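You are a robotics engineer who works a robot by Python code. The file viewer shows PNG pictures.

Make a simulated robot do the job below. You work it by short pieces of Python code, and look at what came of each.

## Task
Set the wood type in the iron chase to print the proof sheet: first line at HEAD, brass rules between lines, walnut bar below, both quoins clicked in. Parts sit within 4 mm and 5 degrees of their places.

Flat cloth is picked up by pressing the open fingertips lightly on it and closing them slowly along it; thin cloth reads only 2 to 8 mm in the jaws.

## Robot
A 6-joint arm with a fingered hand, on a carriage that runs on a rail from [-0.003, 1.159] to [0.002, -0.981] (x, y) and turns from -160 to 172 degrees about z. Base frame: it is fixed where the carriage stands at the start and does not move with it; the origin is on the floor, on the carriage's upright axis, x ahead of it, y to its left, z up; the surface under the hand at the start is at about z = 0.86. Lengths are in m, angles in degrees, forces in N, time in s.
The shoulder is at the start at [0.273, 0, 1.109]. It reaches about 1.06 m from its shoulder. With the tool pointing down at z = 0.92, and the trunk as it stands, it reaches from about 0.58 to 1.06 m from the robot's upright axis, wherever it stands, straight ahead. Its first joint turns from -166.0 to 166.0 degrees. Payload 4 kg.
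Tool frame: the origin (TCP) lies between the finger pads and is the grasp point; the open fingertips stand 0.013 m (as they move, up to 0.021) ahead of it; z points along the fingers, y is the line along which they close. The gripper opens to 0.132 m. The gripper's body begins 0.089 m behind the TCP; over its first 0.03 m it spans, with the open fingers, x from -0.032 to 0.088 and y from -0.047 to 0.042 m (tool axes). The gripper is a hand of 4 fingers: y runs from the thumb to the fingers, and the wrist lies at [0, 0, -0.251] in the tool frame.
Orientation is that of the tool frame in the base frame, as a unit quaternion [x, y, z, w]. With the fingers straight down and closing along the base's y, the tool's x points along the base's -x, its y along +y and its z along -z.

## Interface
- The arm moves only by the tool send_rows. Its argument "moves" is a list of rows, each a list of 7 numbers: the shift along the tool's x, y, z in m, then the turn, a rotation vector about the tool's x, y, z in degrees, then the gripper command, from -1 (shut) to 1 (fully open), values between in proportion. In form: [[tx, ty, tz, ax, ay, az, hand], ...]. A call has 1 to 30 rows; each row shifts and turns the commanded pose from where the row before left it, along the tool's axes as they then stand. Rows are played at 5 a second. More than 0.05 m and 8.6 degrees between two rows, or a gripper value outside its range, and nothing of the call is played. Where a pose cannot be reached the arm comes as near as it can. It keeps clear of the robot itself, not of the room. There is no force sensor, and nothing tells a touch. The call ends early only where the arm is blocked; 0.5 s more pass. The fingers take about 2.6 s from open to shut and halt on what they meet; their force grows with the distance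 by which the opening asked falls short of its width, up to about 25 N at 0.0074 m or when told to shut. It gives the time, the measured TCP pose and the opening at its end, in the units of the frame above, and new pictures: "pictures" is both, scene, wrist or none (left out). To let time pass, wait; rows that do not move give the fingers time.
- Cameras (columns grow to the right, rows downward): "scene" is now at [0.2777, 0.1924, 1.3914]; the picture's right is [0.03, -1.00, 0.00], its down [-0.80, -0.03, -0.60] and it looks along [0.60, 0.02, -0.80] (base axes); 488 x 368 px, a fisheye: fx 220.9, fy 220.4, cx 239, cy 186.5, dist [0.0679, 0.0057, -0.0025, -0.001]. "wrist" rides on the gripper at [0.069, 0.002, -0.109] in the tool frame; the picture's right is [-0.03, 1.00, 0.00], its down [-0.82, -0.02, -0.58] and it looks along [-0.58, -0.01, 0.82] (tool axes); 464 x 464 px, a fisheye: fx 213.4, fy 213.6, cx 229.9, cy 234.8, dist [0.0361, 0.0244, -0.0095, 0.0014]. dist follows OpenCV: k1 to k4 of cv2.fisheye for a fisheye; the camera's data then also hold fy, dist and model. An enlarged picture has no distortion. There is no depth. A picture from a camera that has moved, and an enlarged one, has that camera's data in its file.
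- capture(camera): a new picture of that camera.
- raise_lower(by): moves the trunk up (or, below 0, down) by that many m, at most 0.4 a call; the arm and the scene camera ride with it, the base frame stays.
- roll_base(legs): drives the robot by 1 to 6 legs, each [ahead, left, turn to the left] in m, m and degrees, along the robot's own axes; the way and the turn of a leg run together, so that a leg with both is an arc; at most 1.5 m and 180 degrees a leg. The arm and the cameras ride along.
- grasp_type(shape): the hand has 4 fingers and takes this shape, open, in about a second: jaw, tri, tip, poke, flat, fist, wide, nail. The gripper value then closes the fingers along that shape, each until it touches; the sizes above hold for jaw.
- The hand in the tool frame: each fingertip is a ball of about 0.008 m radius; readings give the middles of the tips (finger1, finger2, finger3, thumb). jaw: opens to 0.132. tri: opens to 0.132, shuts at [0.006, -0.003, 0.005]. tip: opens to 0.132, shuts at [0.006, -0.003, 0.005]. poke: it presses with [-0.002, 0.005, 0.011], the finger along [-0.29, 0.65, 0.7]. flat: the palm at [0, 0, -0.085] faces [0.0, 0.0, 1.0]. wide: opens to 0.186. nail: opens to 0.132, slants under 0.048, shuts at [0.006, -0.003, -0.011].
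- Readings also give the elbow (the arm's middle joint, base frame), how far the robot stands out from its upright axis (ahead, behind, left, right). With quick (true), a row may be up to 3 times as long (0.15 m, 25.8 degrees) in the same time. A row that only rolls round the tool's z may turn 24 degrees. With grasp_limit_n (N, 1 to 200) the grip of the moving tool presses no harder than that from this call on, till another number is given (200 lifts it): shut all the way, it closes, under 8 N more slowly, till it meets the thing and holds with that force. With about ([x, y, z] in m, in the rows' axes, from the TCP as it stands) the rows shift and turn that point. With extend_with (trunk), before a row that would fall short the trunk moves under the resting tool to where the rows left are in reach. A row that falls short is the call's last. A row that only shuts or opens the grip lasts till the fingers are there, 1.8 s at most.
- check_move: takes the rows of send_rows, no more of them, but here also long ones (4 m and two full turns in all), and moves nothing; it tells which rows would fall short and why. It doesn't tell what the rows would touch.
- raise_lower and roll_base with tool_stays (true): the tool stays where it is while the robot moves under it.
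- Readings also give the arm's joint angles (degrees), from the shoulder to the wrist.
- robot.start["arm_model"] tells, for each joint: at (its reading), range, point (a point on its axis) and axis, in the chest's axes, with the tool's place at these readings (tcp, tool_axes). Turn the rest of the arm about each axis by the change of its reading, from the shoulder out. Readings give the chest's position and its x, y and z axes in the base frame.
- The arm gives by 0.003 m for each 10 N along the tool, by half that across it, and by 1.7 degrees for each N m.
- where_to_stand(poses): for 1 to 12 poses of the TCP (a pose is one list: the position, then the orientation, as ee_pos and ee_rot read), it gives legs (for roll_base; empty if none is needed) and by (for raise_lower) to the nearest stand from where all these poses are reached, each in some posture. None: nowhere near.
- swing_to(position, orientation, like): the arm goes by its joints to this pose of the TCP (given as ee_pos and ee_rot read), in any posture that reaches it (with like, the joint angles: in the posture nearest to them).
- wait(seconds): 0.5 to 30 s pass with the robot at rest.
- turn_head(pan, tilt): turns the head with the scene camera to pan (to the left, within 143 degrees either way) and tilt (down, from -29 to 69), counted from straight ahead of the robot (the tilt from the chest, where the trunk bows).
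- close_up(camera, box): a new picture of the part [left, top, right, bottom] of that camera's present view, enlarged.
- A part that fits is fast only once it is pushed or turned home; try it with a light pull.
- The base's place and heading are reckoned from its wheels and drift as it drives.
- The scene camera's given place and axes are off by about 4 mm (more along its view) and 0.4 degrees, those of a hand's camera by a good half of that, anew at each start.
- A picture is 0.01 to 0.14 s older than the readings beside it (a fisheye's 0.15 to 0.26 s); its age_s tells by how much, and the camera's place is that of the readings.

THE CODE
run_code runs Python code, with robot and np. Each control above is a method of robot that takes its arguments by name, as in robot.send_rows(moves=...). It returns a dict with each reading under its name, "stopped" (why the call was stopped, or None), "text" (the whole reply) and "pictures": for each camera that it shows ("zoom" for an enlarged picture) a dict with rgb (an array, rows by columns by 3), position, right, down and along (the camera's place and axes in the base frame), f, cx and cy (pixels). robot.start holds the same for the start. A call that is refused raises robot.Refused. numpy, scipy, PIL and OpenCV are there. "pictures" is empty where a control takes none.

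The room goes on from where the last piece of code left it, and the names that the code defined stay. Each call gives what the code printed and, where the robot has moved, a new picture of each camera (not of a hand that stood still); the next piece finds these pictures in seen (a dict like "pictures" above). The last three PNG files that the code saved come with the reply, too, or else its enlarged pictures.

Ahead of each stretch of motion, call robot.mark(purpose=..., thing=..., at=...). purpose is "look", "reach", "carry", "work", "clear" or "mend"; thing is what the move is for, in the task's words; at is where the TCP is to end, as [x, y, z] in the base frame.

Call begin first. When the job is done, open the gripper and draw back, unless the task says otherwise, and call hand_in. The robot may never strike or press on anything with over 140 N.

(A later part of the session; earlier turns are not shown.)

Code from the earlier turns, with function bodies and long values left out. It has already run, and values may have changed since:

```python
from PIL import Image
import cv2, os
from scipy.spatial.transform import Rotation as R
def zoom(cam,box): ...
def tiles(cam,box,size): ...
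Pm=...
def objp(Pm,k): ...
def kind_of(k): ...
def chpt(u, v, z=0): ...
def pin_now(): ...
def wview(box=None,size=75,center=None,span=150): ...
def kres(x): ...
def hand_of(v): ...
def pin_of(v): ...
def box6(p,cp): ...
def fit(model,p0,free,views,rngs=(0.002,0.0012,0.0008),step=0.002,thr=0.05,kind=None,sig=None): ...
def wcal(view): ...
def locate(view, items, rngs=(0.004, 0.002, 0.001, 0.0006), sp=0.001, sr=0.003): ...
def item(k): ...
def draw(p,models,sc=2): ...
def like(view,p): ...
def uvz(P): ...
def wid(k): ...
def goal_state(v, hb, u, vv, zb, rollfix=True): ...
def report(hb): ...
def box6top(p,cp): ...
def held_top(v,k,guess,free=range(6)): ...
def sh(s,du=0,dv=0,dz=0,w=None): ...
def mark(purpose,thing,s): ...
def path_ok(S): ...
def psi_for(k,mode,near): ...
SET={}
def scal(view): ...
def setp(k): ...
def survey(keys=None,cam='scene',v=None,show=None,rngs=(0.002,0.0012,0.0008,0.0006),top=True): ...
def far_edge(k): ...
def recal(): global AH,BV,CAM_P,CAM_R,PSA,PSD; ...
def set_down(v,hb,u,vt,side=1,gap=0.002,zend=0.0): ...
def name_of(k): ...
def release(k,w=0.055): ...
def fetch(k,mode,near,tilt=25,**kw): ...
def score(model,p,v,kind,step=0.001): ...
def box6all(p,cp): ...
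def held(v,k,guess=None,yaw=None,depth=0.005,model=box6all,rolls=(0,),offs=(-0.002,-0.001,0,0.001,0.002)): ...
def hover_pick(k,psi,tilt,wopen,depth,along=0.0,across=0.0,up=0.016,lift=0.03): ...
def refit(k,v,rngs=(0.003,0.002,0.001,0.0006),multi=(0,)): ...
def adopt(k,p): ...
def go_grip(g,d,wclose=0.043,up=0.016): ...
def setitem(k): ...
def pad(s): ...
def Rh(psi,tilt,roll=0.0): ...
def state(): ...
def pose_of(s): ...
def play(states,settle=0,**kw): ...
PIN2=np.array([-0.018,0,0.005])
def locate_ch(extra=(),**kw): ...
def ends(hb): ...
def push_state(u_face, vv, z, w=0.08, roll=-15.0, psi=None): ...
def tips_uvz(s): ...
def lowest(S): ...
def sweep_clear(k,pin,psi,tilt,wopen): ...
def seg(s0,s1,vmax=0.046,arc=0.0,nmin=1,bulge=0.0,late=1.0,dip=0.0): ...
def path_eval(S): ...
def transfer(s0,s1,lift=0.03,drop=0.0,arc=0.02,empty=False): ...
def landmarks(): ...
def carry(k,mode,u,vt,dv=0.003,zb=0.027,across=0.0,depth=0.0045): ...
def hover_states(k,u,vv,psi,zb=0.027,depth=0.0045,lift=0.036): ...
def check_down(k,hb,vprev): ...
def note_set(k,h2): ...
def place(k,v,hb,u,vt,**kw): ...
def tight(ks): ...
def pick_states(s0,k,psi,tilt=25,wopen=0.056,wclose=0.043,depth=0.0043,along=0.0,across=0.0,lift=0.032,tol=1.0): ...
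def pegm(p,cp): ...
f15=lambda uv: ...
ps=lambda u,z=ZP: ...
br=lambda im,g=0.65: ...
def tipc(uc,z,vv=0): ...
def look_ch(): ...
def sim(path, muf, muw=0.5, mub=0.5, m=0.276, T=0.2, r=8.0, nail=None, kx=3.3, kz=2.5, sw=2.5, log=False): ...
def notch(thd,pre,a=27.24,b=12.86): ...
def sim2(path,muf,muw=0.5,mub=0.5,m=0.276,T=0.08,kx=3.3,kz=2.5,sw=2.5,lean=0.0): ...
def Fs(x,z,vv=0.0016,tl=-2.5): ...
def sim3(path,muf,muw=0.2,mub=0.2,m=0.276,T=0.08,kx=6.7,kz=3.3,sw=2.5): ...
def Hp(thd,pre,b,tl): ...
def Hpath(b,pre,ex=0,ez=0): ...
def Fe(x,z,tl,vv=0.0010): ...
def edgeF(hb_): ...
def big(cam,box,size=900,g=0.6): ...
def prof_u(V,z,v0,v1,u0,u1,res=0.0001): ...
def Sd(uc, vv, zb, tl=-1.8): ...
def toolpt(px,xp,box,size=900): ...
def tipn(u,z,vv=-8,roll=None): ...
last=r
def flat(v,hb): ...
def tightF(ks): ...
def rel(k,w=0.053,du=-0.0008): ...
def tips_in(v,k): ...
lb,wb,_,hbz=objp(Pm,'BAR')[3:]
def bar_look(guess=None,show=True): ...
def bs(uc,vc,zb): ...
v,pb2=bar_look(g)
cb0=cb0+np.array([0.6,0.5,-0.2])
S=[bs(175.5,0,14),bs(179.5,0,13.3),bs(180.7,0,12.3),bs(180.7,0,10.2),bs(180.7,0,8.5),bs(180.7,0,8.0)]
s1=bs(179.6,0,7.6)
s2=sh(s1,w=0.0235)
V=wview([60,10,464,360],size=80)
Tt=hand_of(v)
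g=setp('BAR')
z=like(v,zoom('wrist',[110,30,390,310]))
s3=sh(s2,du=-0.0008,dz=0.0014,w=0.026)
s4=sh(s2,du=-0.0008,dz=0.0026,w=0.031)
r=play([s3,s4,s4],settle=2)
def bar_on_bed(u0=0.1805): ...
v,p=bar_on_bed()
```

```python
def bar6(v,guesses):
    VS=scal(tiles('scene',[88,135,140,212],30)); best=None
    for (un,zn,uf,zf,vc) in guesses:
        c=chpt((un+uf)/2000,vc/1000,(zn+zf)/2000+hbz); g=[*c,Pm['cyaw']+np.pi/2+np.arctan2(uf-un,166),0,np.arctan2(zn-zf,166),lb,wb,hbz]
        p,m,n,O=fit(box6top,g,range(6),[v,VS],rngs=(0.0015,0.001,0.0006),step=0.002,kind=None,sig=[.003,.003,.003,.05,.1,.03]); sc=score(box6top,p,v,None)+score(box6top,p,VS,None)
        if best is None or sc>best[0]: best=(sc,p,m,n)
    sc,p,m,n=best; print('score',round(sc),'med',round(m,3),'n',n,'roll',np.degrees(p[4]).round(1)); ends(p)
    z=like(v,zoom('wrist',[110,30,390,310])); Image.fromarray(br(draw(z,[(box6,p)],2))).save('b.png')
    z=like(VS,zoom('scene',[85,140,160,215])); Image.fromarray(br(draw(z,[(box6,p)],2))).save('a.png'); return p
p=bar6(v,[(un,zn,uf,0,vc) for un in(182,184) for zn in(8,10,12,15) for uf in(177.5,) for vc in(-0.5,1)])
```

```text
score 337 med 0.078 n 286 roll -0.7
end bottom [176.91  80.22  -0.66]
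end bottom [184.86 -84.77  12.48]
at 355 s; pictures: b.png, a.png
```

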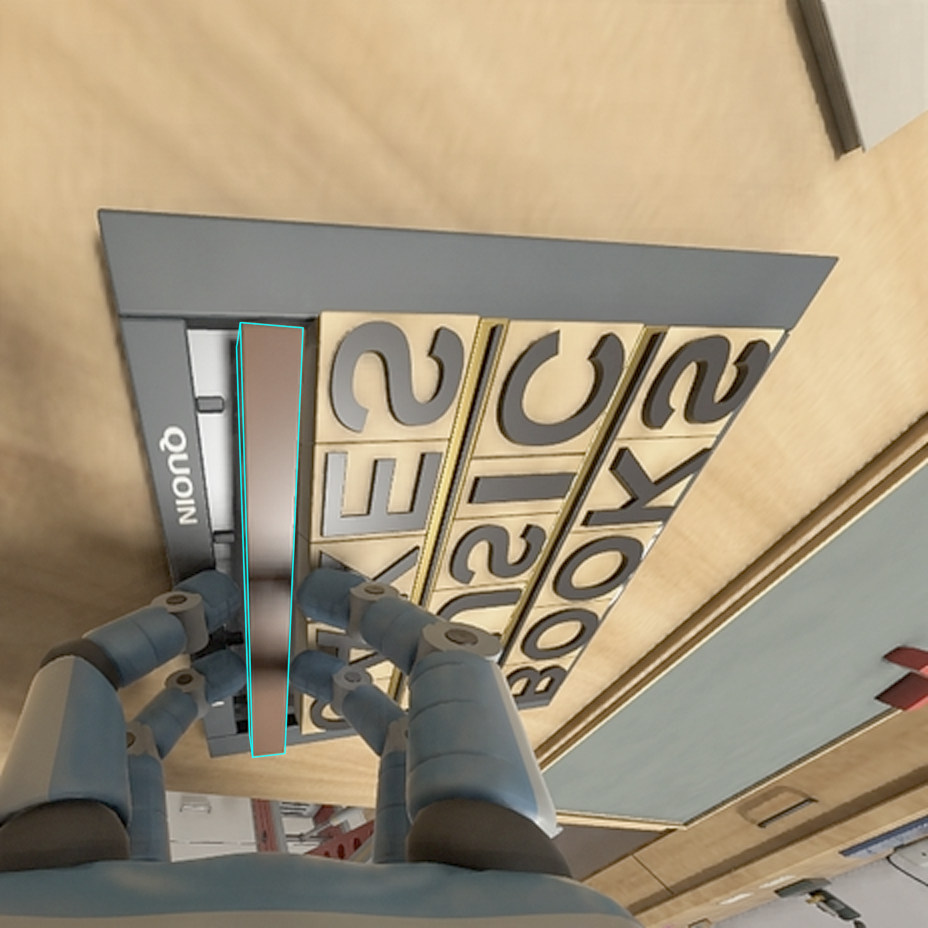

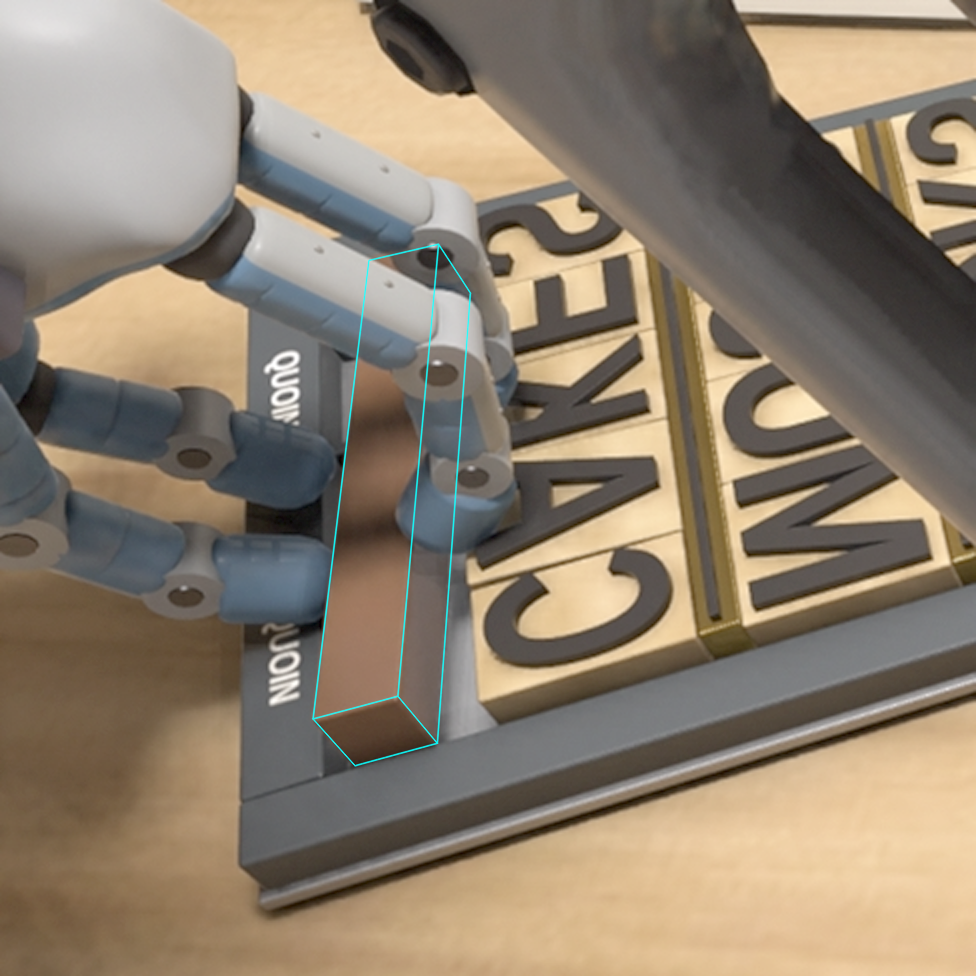

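```python
WP=0.031; t0=tips_uvz(state())[1]; print(t0)
def tipr(u,z,vv,roll,w=None): 
    s=push_state(u/1000-0.008,vv/1000,z/1000,w=WP if w is None else w,roll=roll,psi=state()[3]); return s
S=[tipr(t0[0]-0.3,t0[2]+0.3,t0[1]+2,-11.5),tipr(t0[0]-0.3,t0[2]+0.5,t0[1]+3,-15),tipr(t0[0],t0[2]+0.5,t0[1]+3,-20),tipr(t0[0],t0[2]+0.5,t0[1]+3,-24)]
assert path_ok(S); mark('mend','walnut bar',S[-1]); r=play(S,settle=4); print(r['fingertips'])
def loc_():
    V=wview([60,10,464,360],size=80); v=locate(V,[item('CH')]+[setitem(k) for k in('B','K1','S3','M','C2','R2')],rngs=(0.003,0.002,0.001,0.0006),sp=0.001)
    Tt=hand_of(v); print('tips',[(uvz(Tt[0]+Tt[1].apply(t))*1000).round(1).tolist() for t in last['fingertips']],tips_uvz(state()).round(1).tolist()); return v
v=loc_(); p=bar6(v,[(un,zn,uf,0,vc) for un in(180,182,184) for zn in(0,8,11.5) for uf in(175,177.5,) for vc in(-2,1)])
```

```text
[201.24254289 -10.83375603  21.8701628 ]
joint margins [ 99.  68.  64. 146.  34.  35.] max step 5.2 min |j6| None end [-65.  50.  66. -18.  81. 137.]
t 357.3 rows 8 pos [0.6429, 0.5459, 0.901] err mm [-2.9 -1.  -1. ] rot [-0.11  0.22  0.2 ] w 0.0307 stopped None
[[0.0183, 0.0228, 0.0054], [-0.0179, 0.0233, 0.0044], [-0.0177, -0.0232, 0.005], [0.0186, -0.0228, 0.0045]]
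locate [ 2.36  0.44 -1.42] mm [-0.09  0.02  0.07] deg  med 0.103 n 675
tips [[159.4, 9.9, 40.2], [159.3, -26.3, 41.6], [201.5, -26.3, 22.1], [201.4, 10.0, 22.5]] [[158.3, -8.0, 41.5], [201.2, -7.8, 22.4]]
score 311 med 0.038 n 211 roll 4.2
end bottom [178.1   82.1    0.27]
end bottom [182.5  -83.18  11.38]
at 357 s; pictures: scene, wrist, b.png, a.png
```

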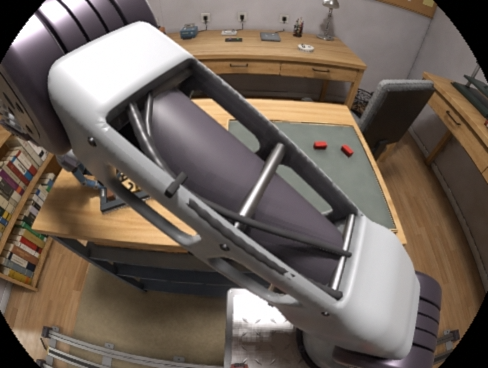

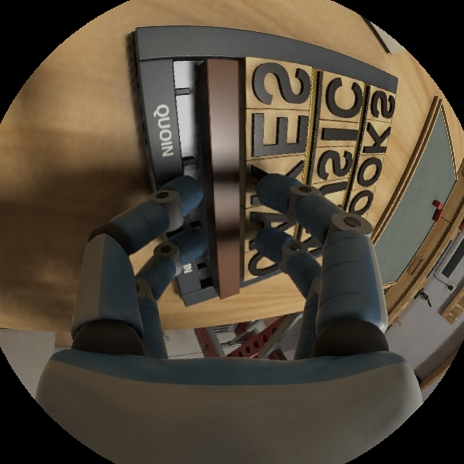

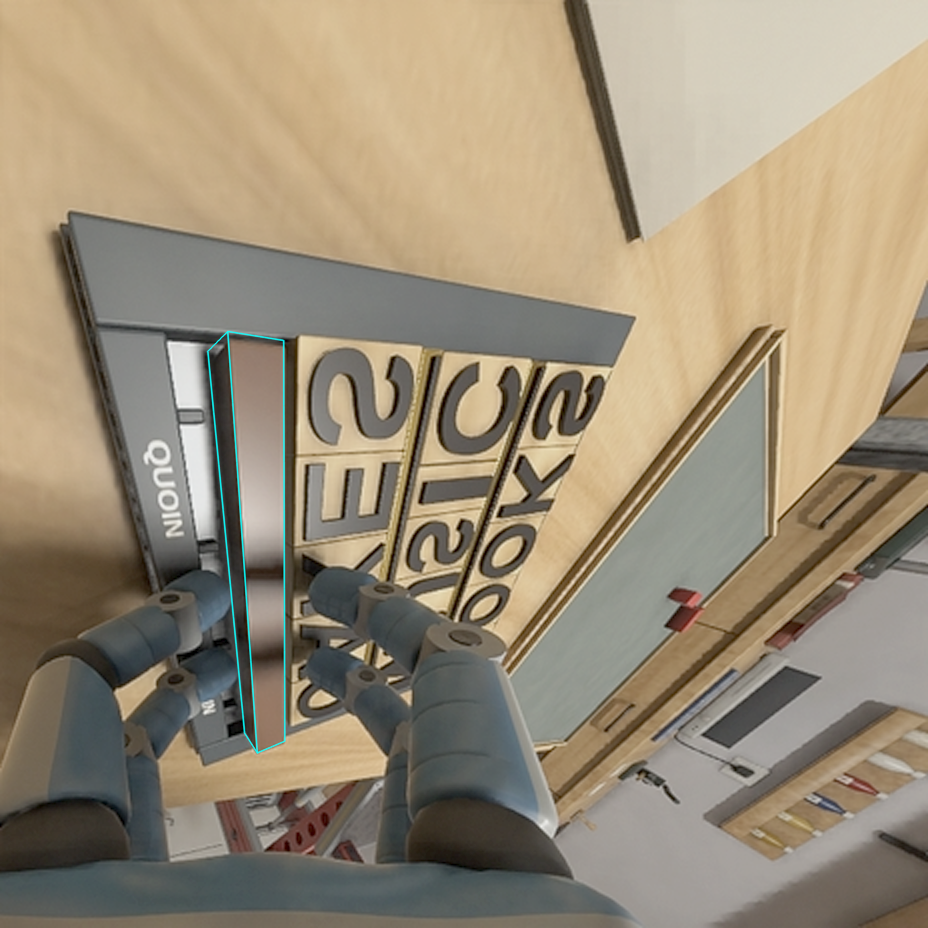

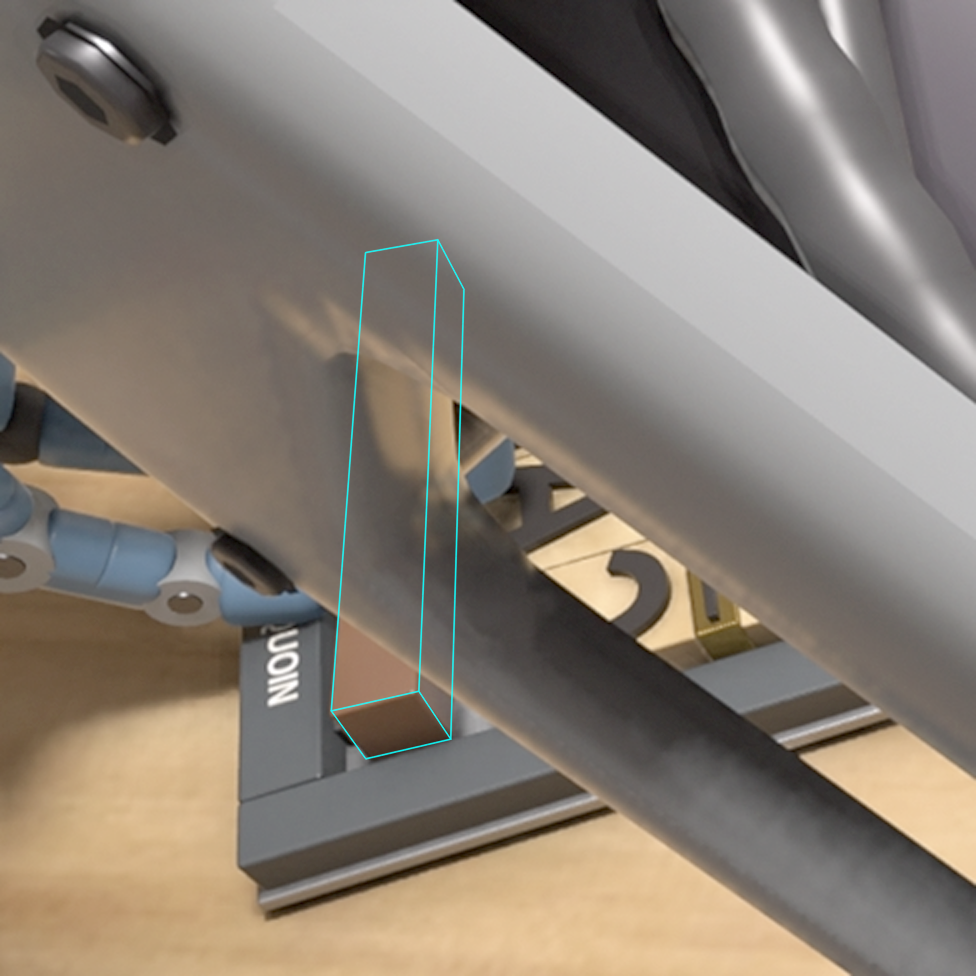

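```python
S=[tipr(u,z,vv,-22) for u,z,vv in((198.5,22.3,-8),(196.8,22,-6.3),(195,21.5,-4.6),(193.2,21,-3),(191.5,20.7,-2))]
assert path_ok(S); mark('mend','walnut bar',S[-1]); r=play(S,settle=3); print(r['fingertips'])
v=loc_(); p=bar6(v,[(un,zn,uf,0,vc) for un in(174,176,178) for zn in(0,11.5) for uf in(173.5,175.5) for vc in(-1,1)])
```

```text
joint margins [100.  69.  66. 147.  37.  36.] max step 2.2 min |j6| None end [-63.  49.  68. -17.  78. 135.]
t 359.0 rows 8 pos [0.652, 0.5397, 0.8995] err mm [-3.3 -0.2 -0.1] rot [-0.25 -0.11  0.18] w 0.032 stopped None
[[0.0183, 0.0228, 0.0054], [-0.0179, 0.0233, 0.0044], [-0.0182, -0.0248, 0.0055], [0.0193, -0.024, 0.0054]]
locate [ 2.4   0.3  -0.19] mm [ 0.09 -0.11 -0.  ] deg  med 0.129 n 684
tips [[149.6, 15.2, 37.6], [149.5, -21.0, 38.7], [193.7, -21.4, 19.6], [193.0, 16.1, 20.1]] [[147.9, -2.2, 38.3], [191.5, -2.0, 20.7]]
score 379 med 0.033 n 242 roll 4.7
end bottom [176.11  82.29  -0.62]
end bottom [ 1.7708e+02 -8.3420e+01  1.2000e-01]
at 359 s; pictures: scene, wrist, b.png, a.png
```

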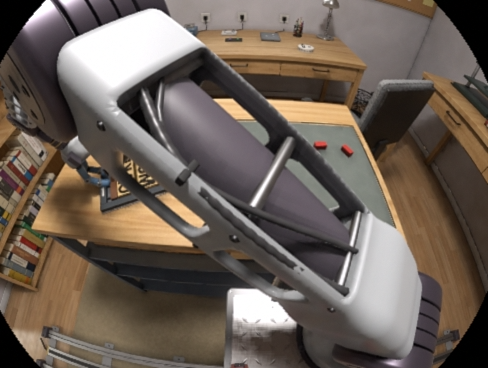

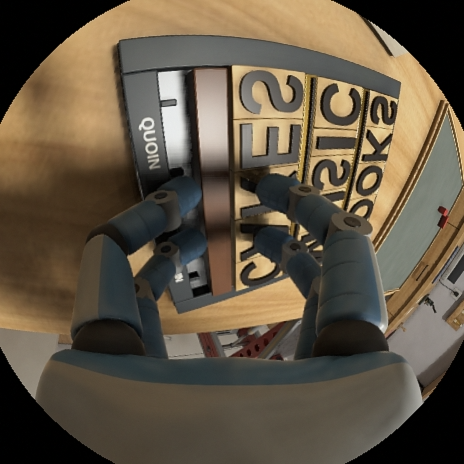

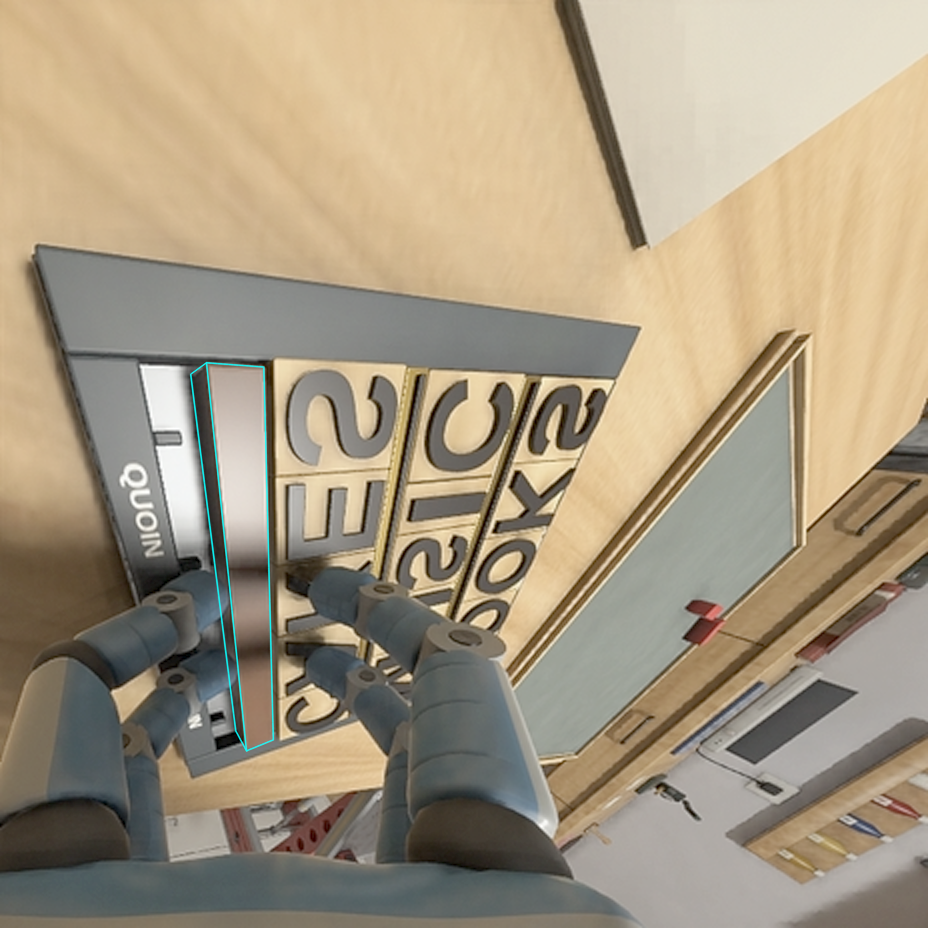

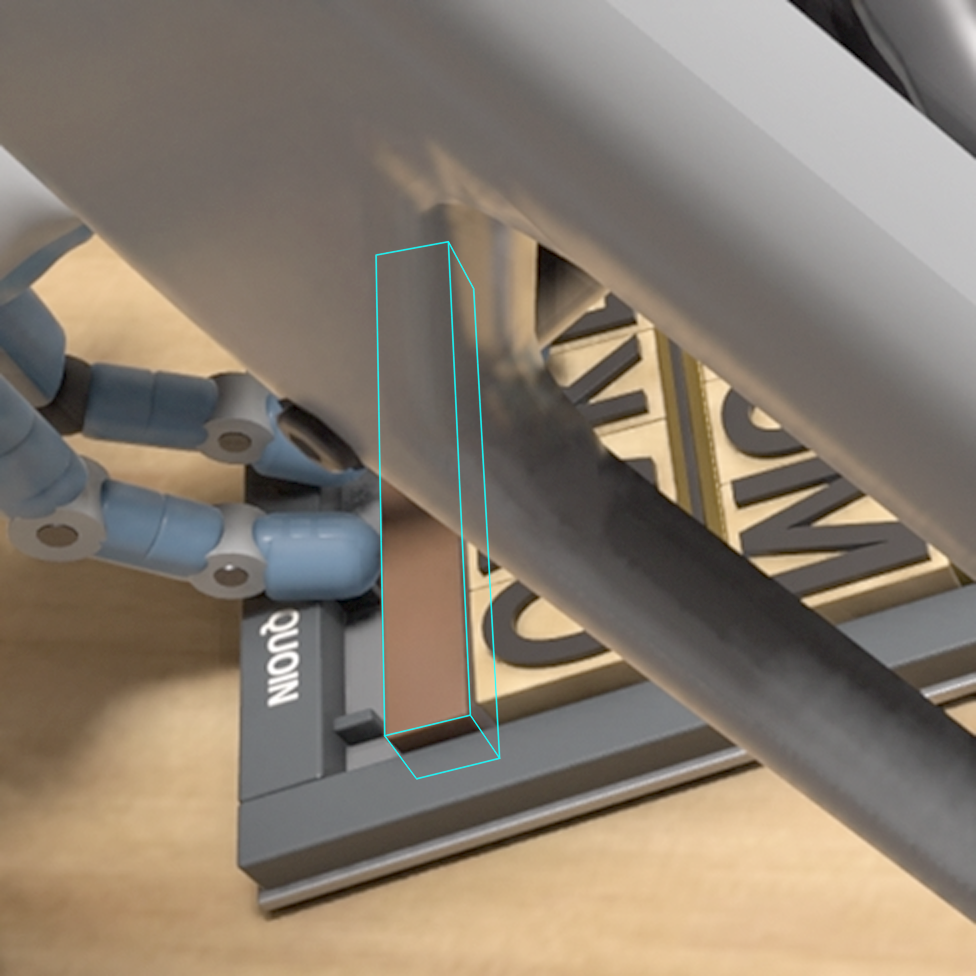

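```python
S=[tipr(189.5,20.9,-1.3,-22),tipr(188.0,21,-0.8,-22)]
mark('work','walnut bar',S[-1]); r=play(S,settle=3); print(r['fingertips'])
v=loc_(); SET['BAR']=(0.1735,0,0); g=setp('BAR'); p,m,n,O=fit(box6top,g,[0,1,3],[v],rngs=(0.002,0.001,0.0006),step=0.002,kind=None,sig=[.004,.004,.1]); ends(p)
z=like(v,zoom('wrist',[110,30,390,310])); Image.fromarray(br(draw(z,[(box6top,p)],2))).save('b.png')
Image.fromarray(big('wrist',[150,60,250,160],900)).save('a.png')
```

```text
t 360.5 rows 5 pos [0.6554, 0.5373, 0.9] err mm [-2.4  0.1  0.1] rot [-0.03 -0.07  0.19] w 0.0291 stopped None
[[0.0183, 0.0228, 0.0054], [-0.0179, 0.0233, 0.0044], [-0.018, -0.0248, 0.0055], [0.0197, -0.0243, 0.0059]]
locate [ 1.71  0.11 -0.75] mm [-0.01  0.05  0.07] deg  med 0.104 n 694
tips [[145.7, 17.0, 37.6], [145.6, -19.2, 38.8], [189.8, -19.3, 19.7], [189.2, 18.4, 19.5]] [[144.4, -1.0, 38.6], [188.0, -0.8, 21.0]]
end bottom [173.11  82.81   0.  ]
end bottom [172.95 -82.9    0.  ]
at 360 s; pictures: scene, wrist, b.png, a.png
```

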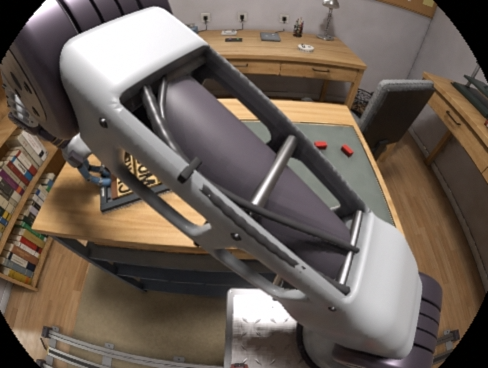

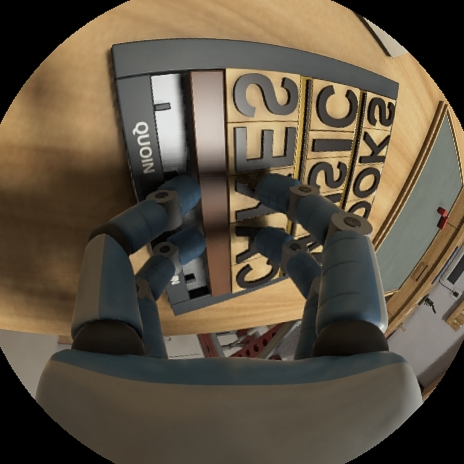

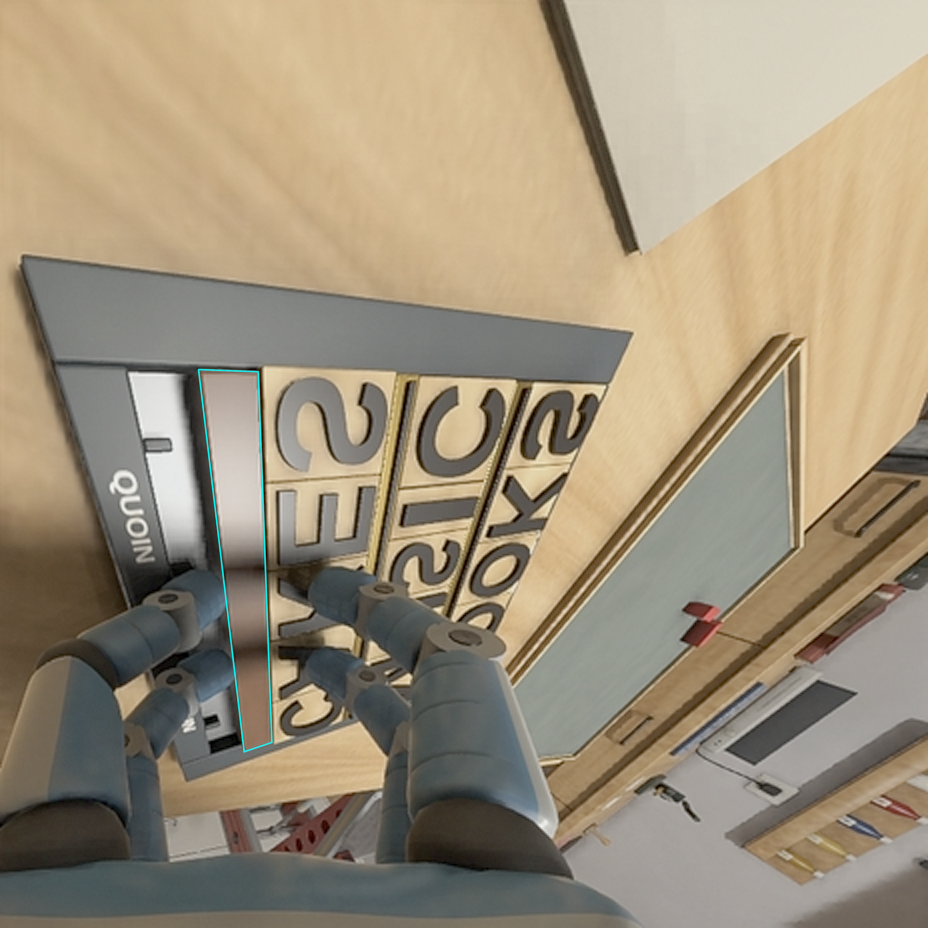

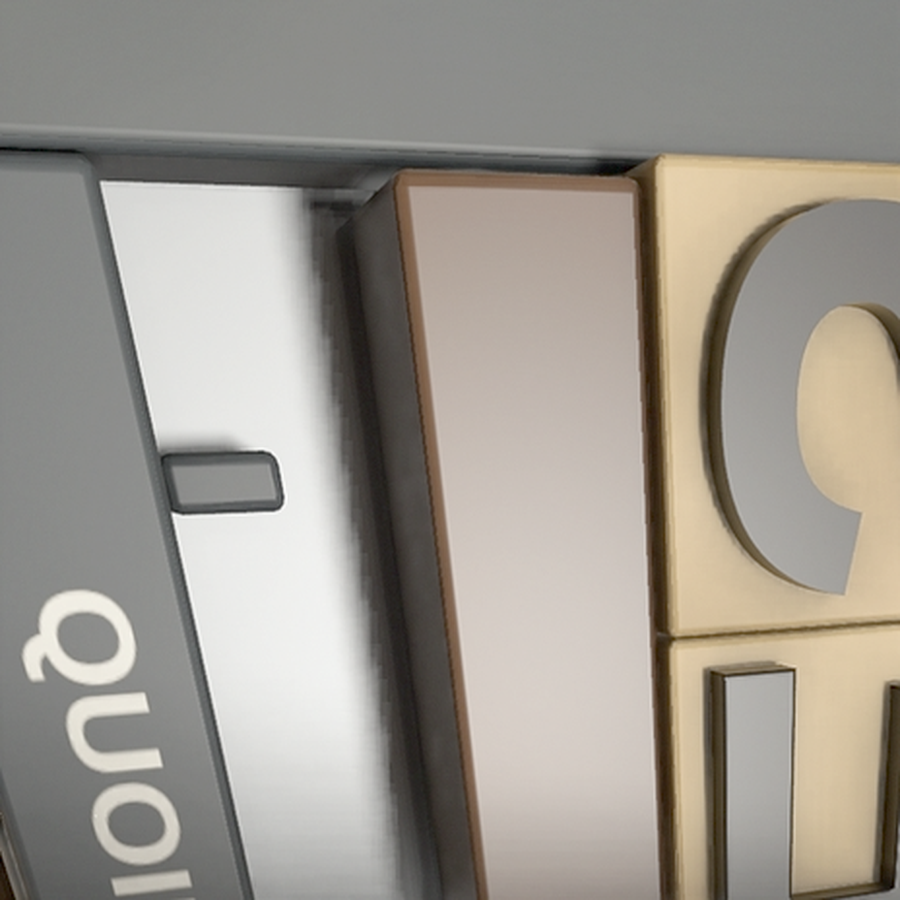

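```python
SET['BAR']=(0.1730,0,0)
Pm['QH']=0.0193; Pm['Q1x'],Pm['Q1y'],Pm['Q1a']=0.7825,-0.0285,np.radians(94.5); Pm['Q2x'],Pm['Q2y'],Pm['Q2a']=0.7679,-0.1094,0.505
PIN=PIN2.copy(); s0=state()
def qgoal(k,near,depth=0.003,off=0.001,tilt=4,w=0.045):
    x,y,a,l,wd,z0,h=objp(Pm,k); psi=np.degrees(a)-90; psi+=180*np.round((near-psi)/180); ex=Rh(psi,0).apply([1,0,0])
    return np.array([x-ex[0]*off,y-ex[1]*off,z0+h-depth,psi,tilt,w,0])
gq=qgoal('Q1',-175); up=0.018
S=[sh(s0,du=0.0015,dz=0.001),sh(s0,du=0.002,dz=0.009),sh(s0,du=0.001,dz=0.022)]+seg(sh(s0,dz=0.032),sh(gq,dz=up+0.012),arc=0.015)+[sh(gq,dz=up+0.004),sh(gq,dz=up)]
print(len(S),[round((lowest([s])-Pm['czb'])*1000) for s in S]); assert path_ok(S)
mark('reach','quoin',gq); play(S,settle=4)
def qitem(k):
    x,y,a,l,wd,z0,h=objp(Pm,k); return (box6top,[x,y,z0+h,a,0,0,l,wd,h],kind_of(k),0.0015)
V=wview([10,20,464,360],size=80); v0_=wcal(V)
z=like(v0_,zoom('wrist',[150,130,330,310])); Image.fromarray(br(draw(z,[qitem(k)[:2] for k in('Q1','Q2')],2))).save('b.png')
VS=scal(tiles('scene',[95,130,195,215],42)); SET.update(S2=(0.1403,0.0692,0),E=(0.1403,0.0385,0),K2=(0.1403,0.0064,0),A=(0.1403,-0.0292,0),C1=(0.1403,-0.066,0)); survey(['S2','E','K2','A','C1','BAR'],v=VS,show='a.png',rngs=(0.001,0.0006))
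```

```text
20 [22, 30, 43, 57, 60, 62, 64, 64, 65, 65, 64, 64, 63, 61, 59, 56, 53, 48, 40, 36]
joint margins [101.  69.  30. 147.  35.  37.] max step 7.9 min |j6| None end [  3.  21. 115.   1.  40.  81.]
t 365.4 rows 24 pos [0.7984, -0.0273, 0.9057] err mm [-0.7 -0.1 -1.9] rot [-0.05 -0.01  0.2 ] w 0.0431 stopped None
S2  u 140.3 (116.4..164.2) v 69.49 (54.83..84.15) yaw -0.33 med 0.10 [15 16 26 16]
E   u 140.3 (116.3..164.2) v 38.04 (22.60..53.48) yaw 0.32 med 0.06 [19 17 27 17]
K2  u 140.3 (116.4..164.2) v 6.27 (-10.15..22.69) yaw 0.09 med 0.08 [28 19 29 19]
A   u 140.3 (116.4..164.2) v -29.03 (-48.26..-9.79) yaw 0.03 med 0.07 [29 22 29 22]
C1  u 140.3 (116.4..164.2) v -66.14 (-83.08..-49.20) yaw 0.23 med 0.05 [26 19 29 19]
BAR u 173.9 (165.0..182.8) v -0.03 (-82.88..82.83) yaw 0.01 med 0.10 [107   9 107   9]
at 365 s; pictures: scene, wrist, b.png, a.png
```

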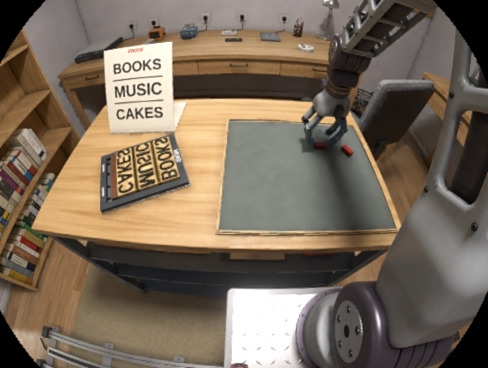

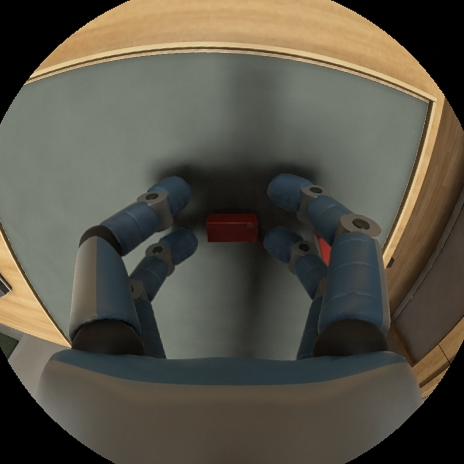

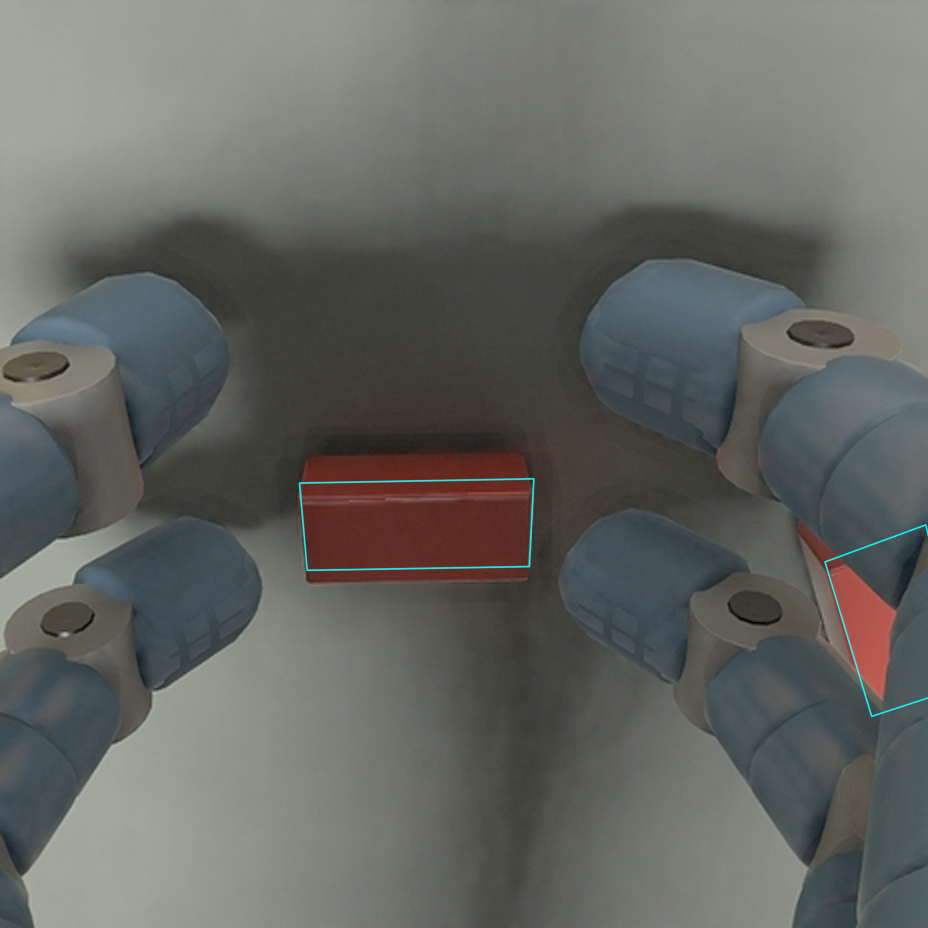

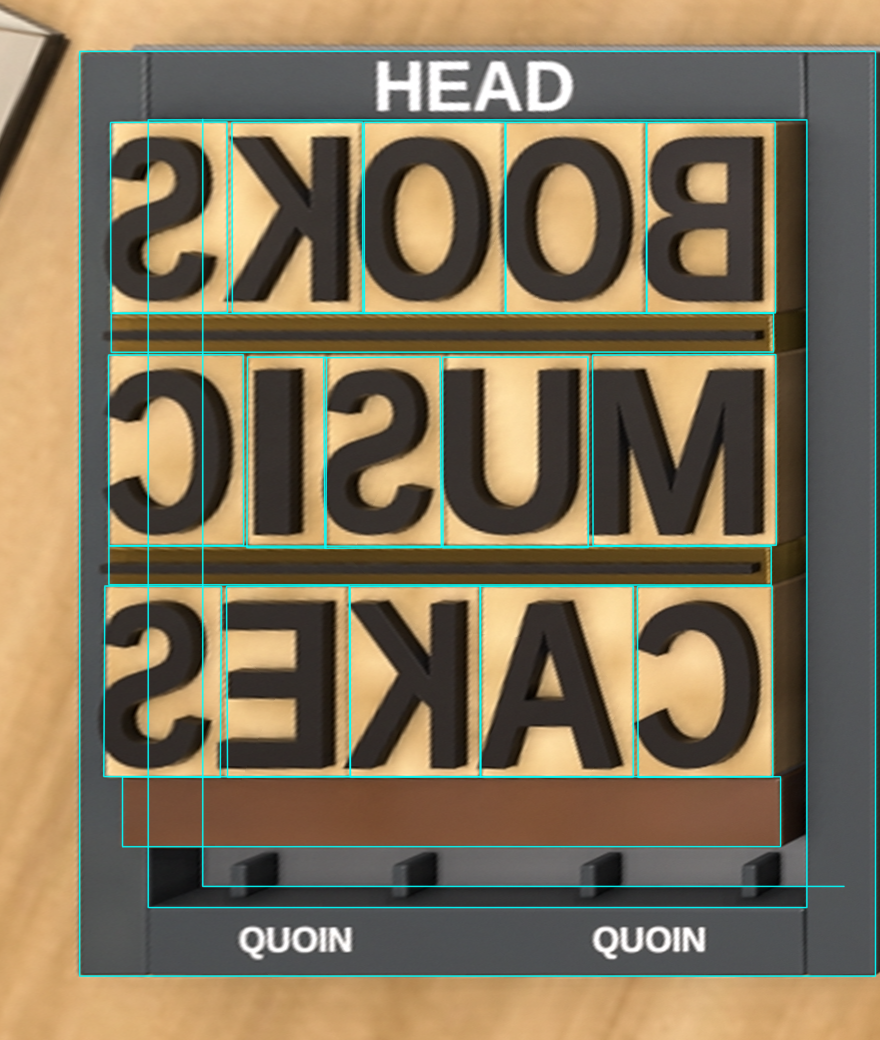

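```python
VT=scal(tiles('scene',[305,132,360,162],24))
x,y,a,l,wd,z0,h=objp(Pm,'Q1')
for dz in(0.0005,0.0015):
    g0=[x-dz*1.17-0.0003,y+dz*0.5,z0+h+dz,a,0,0,l,wd,h]
    p,m,n,O=fit(box6top,g0,[0,1,2,3,6,7],[v0_,VT],rngs=(0.0012,0.0008,0.0005),step=0.001,kind=None,sig=[.005]*3+[.1,.001,.001]); print(np.round(p[:2],4),'H',round((p[2]-z0)*1000,2),np.degrees(p[3]).round(2),(p[6:8]*1000).round(2),round(m,3),n)
pw,m,n,O=fit(box6top,p,[0,1,2,3],[v0_],rngs=(0.0008,0.0005),step=0.001,kind=None,sig=[.005]*3+[.1]); print('wrist only',np.round(pw[:2],4),round((pw[2]-z0)*1000,2),m,np.bincount([o[0] for o in O[0]]))
za=like(VT,zoom('scene',[305,130,335,160])); zb_=like(v0_,zoom('wrist',[195,195,270,260]))
Image.fromarray(np.hstack([cv2.resize(br(draw(za,[(box6,p)],2)),(800,800)),cv2.resize(br(draw(zb_,[(box6,p)],2),0.5),(800,800))])).save('b.png')
Tt=hand_of(v0_); print([ (R.from_euler('z',-p[3]).apply(Tt[0]+Tt[1].apply(t)-p[:3])*1000).round(1).tolist() for t in last['fingertips']],'pin-cmd',((pin_of(v0_)-pin_now())*1000).round(2))
```

```text
[ 0.7809 -0.0281] H 20.83 95.03 [34.82 15.57] 0.044 157
[ 0.7806 -0.0272] H 21.26 94.24 [36.  14.9] 0.076 149
wrist only [ 0.7793 -0.0286] 18.81 0.018865284601963142 [31  8 31  6]
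[[-30.5, -36.1, 14.9], [-30.9, 0.4, 12.1], [28.9, 0.9, 11.9], [29.9, -35.6, 16.1]] pin-cmd [-1.41  0.63 -0.06]
at 365 s; pictures: b.png
```

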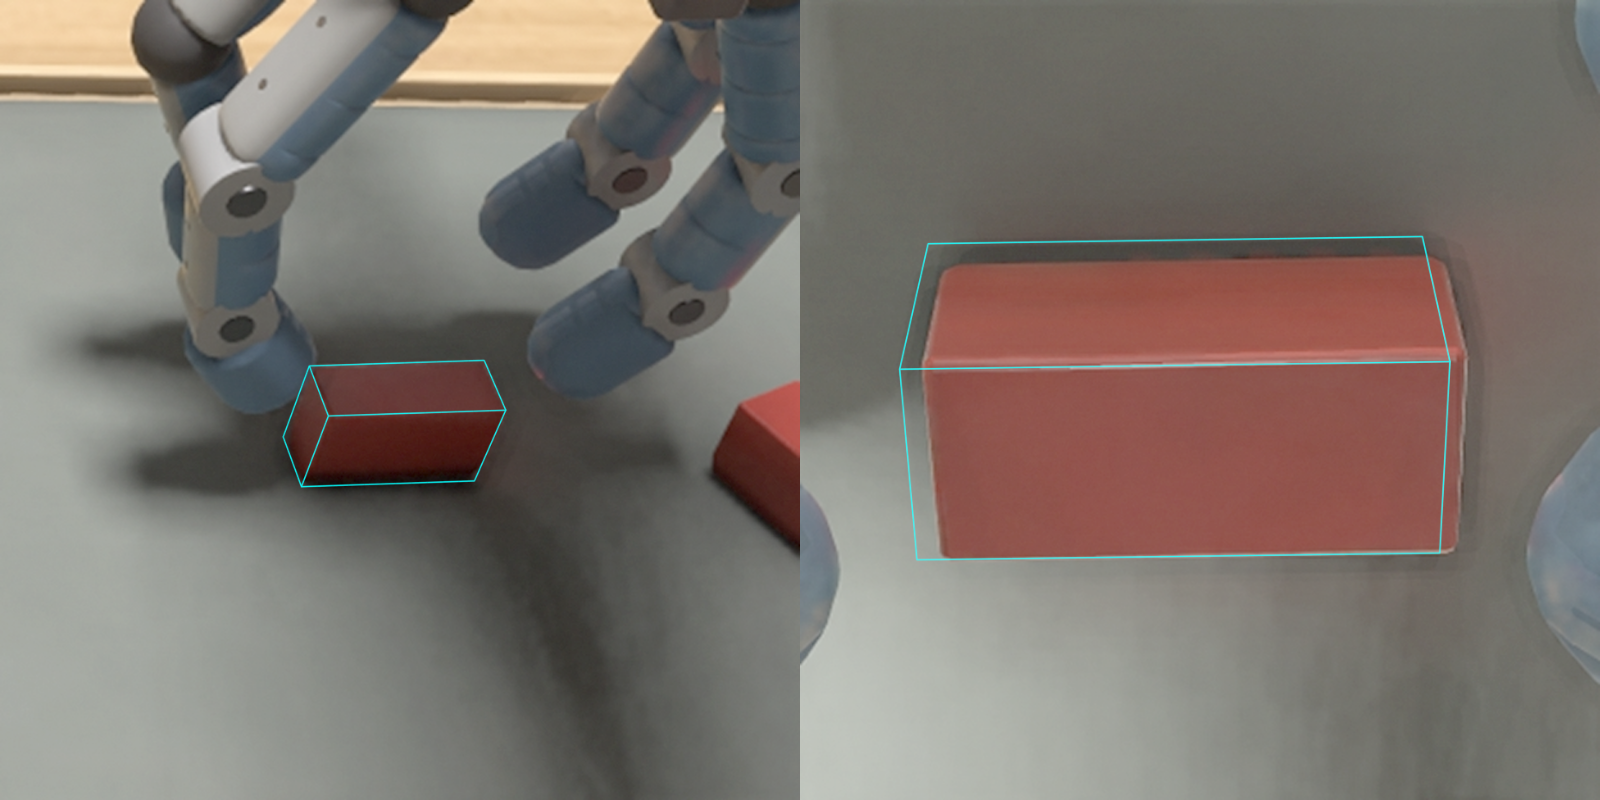

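```python
def qfit(v,g,free=(0,1,2,3)):
    best=None; a=g[3]
    for da in(-0.001,0,0.001):
        for db in(-0.001,0,0.001):
            g0=np.array(g,float); g0[:2]+=da*np.array([np.cos(a),np.sin(a)])+db*np.array([-np.sin(a),np.cos(a)])
            p,m,n,O=fit(box6top,g0,list(free),[v],rngs=(0.001,0.0007,0.0005),step=0.001,kind=None,sig=np.array([.004,.004,.004,.1,.05,.05])[list(free)]); sc=score(box6top,p,v,None)
            if best is None or sc>best[0]: best=(sc,p,m,np.bincount([o[0] for o in O[0]]))
    print('qfit score',round(best[0]),'med',round(best[2],3),best[3]); return best[1]
g0=pw.copy(); g0[6:8]=l,wd; g0[2]=z0+0.020; g0[0]=0.7801
pw=qfit(v0_,g0); print(np.round(pw[:2],4),round((pw[2]-z0)*1000,2),np.degrees(pw[3]))
def qrel(v,p): 
    Tt=hand_of(v); return [(R.from_euler('z',-p[3]).apply(Tt[0]+Tt[1].apply(t)-p[:3])*1000).round(1).tolist() for t in last['fingertips']]
print(qrel(v0_,pw))
zb_=like(v0_,zoom('wrist',[195,195,270,260])); Image.fromarray(br(draw(zb_,[(box6top,pw)],2),0.5)).save('b.png')
```

```text
qfit score 77 med 0.02 [31 11 31 11]
[ 0.7806 -0.0285] 20.16 94.90499198680446
[[-29.6, -35.8, 16.0], [-29.6, 0.6, 13.2], [30.2, 0.4, 13.0], [30.8, -36.1, 17.2]]
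at 365 s; pictures: b.png
```

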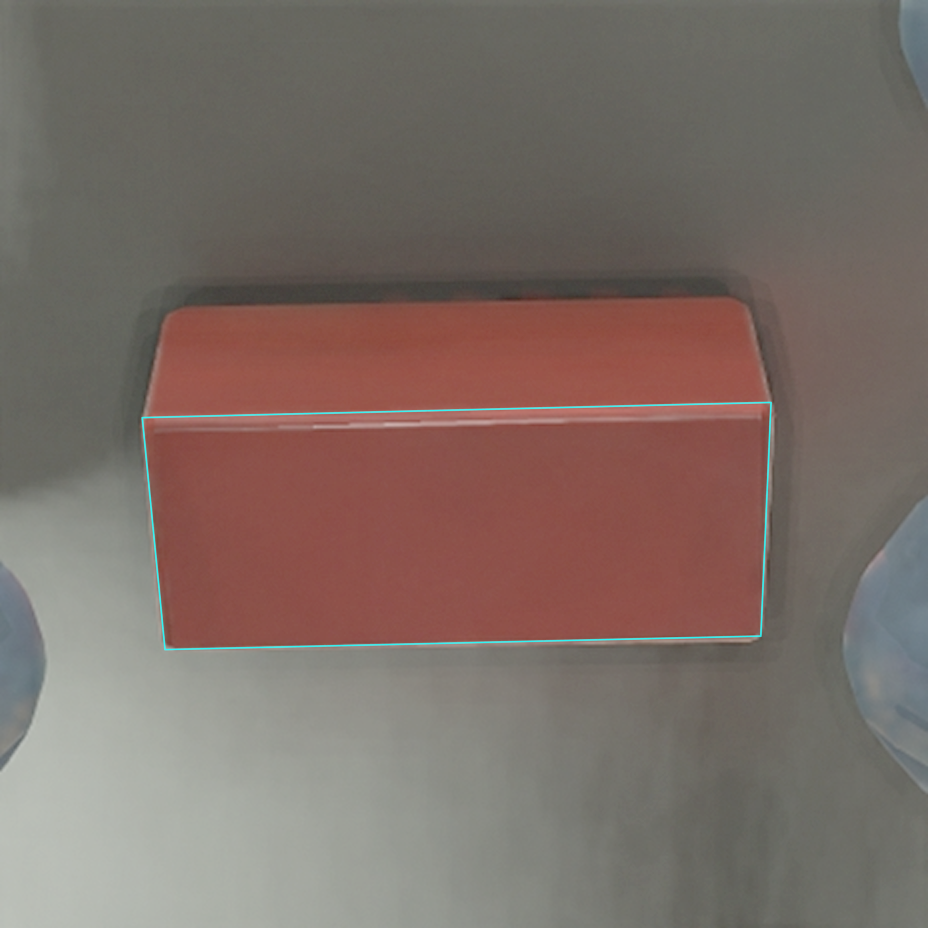

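```python
Pm['QH']=0.0199; lq,wq,hq=Pm['QL'],Pm['QT'],Pm['QH']
g2=sh(gq,dz=0.0019); g2[0]-=0.0003; g2[3]+=0.3; c=sh(g2,w=0.028)
mark('reach','quoin',g2); r=play([sh(g2,dz=0.010),sh(g2,dz=0.004),sh(g2,dz=0.0005),g2,sh(g2,w=0.038),c,c,c]); ft=np.array(r['fingertips']); act=(ft[1,1]-ft[2,1]-0.016)*1000; print('active pair',round(act,1),'idle',round((ft[0,1]-ft[3,1]-0.016)*1000,1),ft)
V=wview([150,150,320,300],size=75); v1_=wcal(V); g0=pw.copy(); g0[:3]=pin_of(v1_)+[0.0008,0,0.003]; pq=qfit(v1_,g0); print(qrel(v1_,pq))
zb_=like(v1_,zoom('wrist',[170,170,290,290])); Image.fromarray(br(draw(zb_,[(box6top,pq)],2),0.5)).save('b.png')
```

```text
t 368.2 rows 8 pos [0.7997, -0.0261, 0.892] err mm [1.  1.  0.5] rot [-0.06 -0.02  0.36] w 0.0283 stopped None
active pair 31.8 idle 28.1 [[ 0.0187  0.0228  0.0038]
 [-0.0177  0.0237  0.0058]
 [-0.0182 -0.0241  0.0064]
 [ 0.0188 -0.0213  0.0049]]
qfit score 78 med 0.025 [31 11 31 11]
[[-23.0, -35.8, 2.0], [-24.0, 0.4, -2.6], [23.8, 1.0, -3.2], [21.1, -35.8, 0.9]]
at 368 s; pictures: scene, wrist, b.png
```

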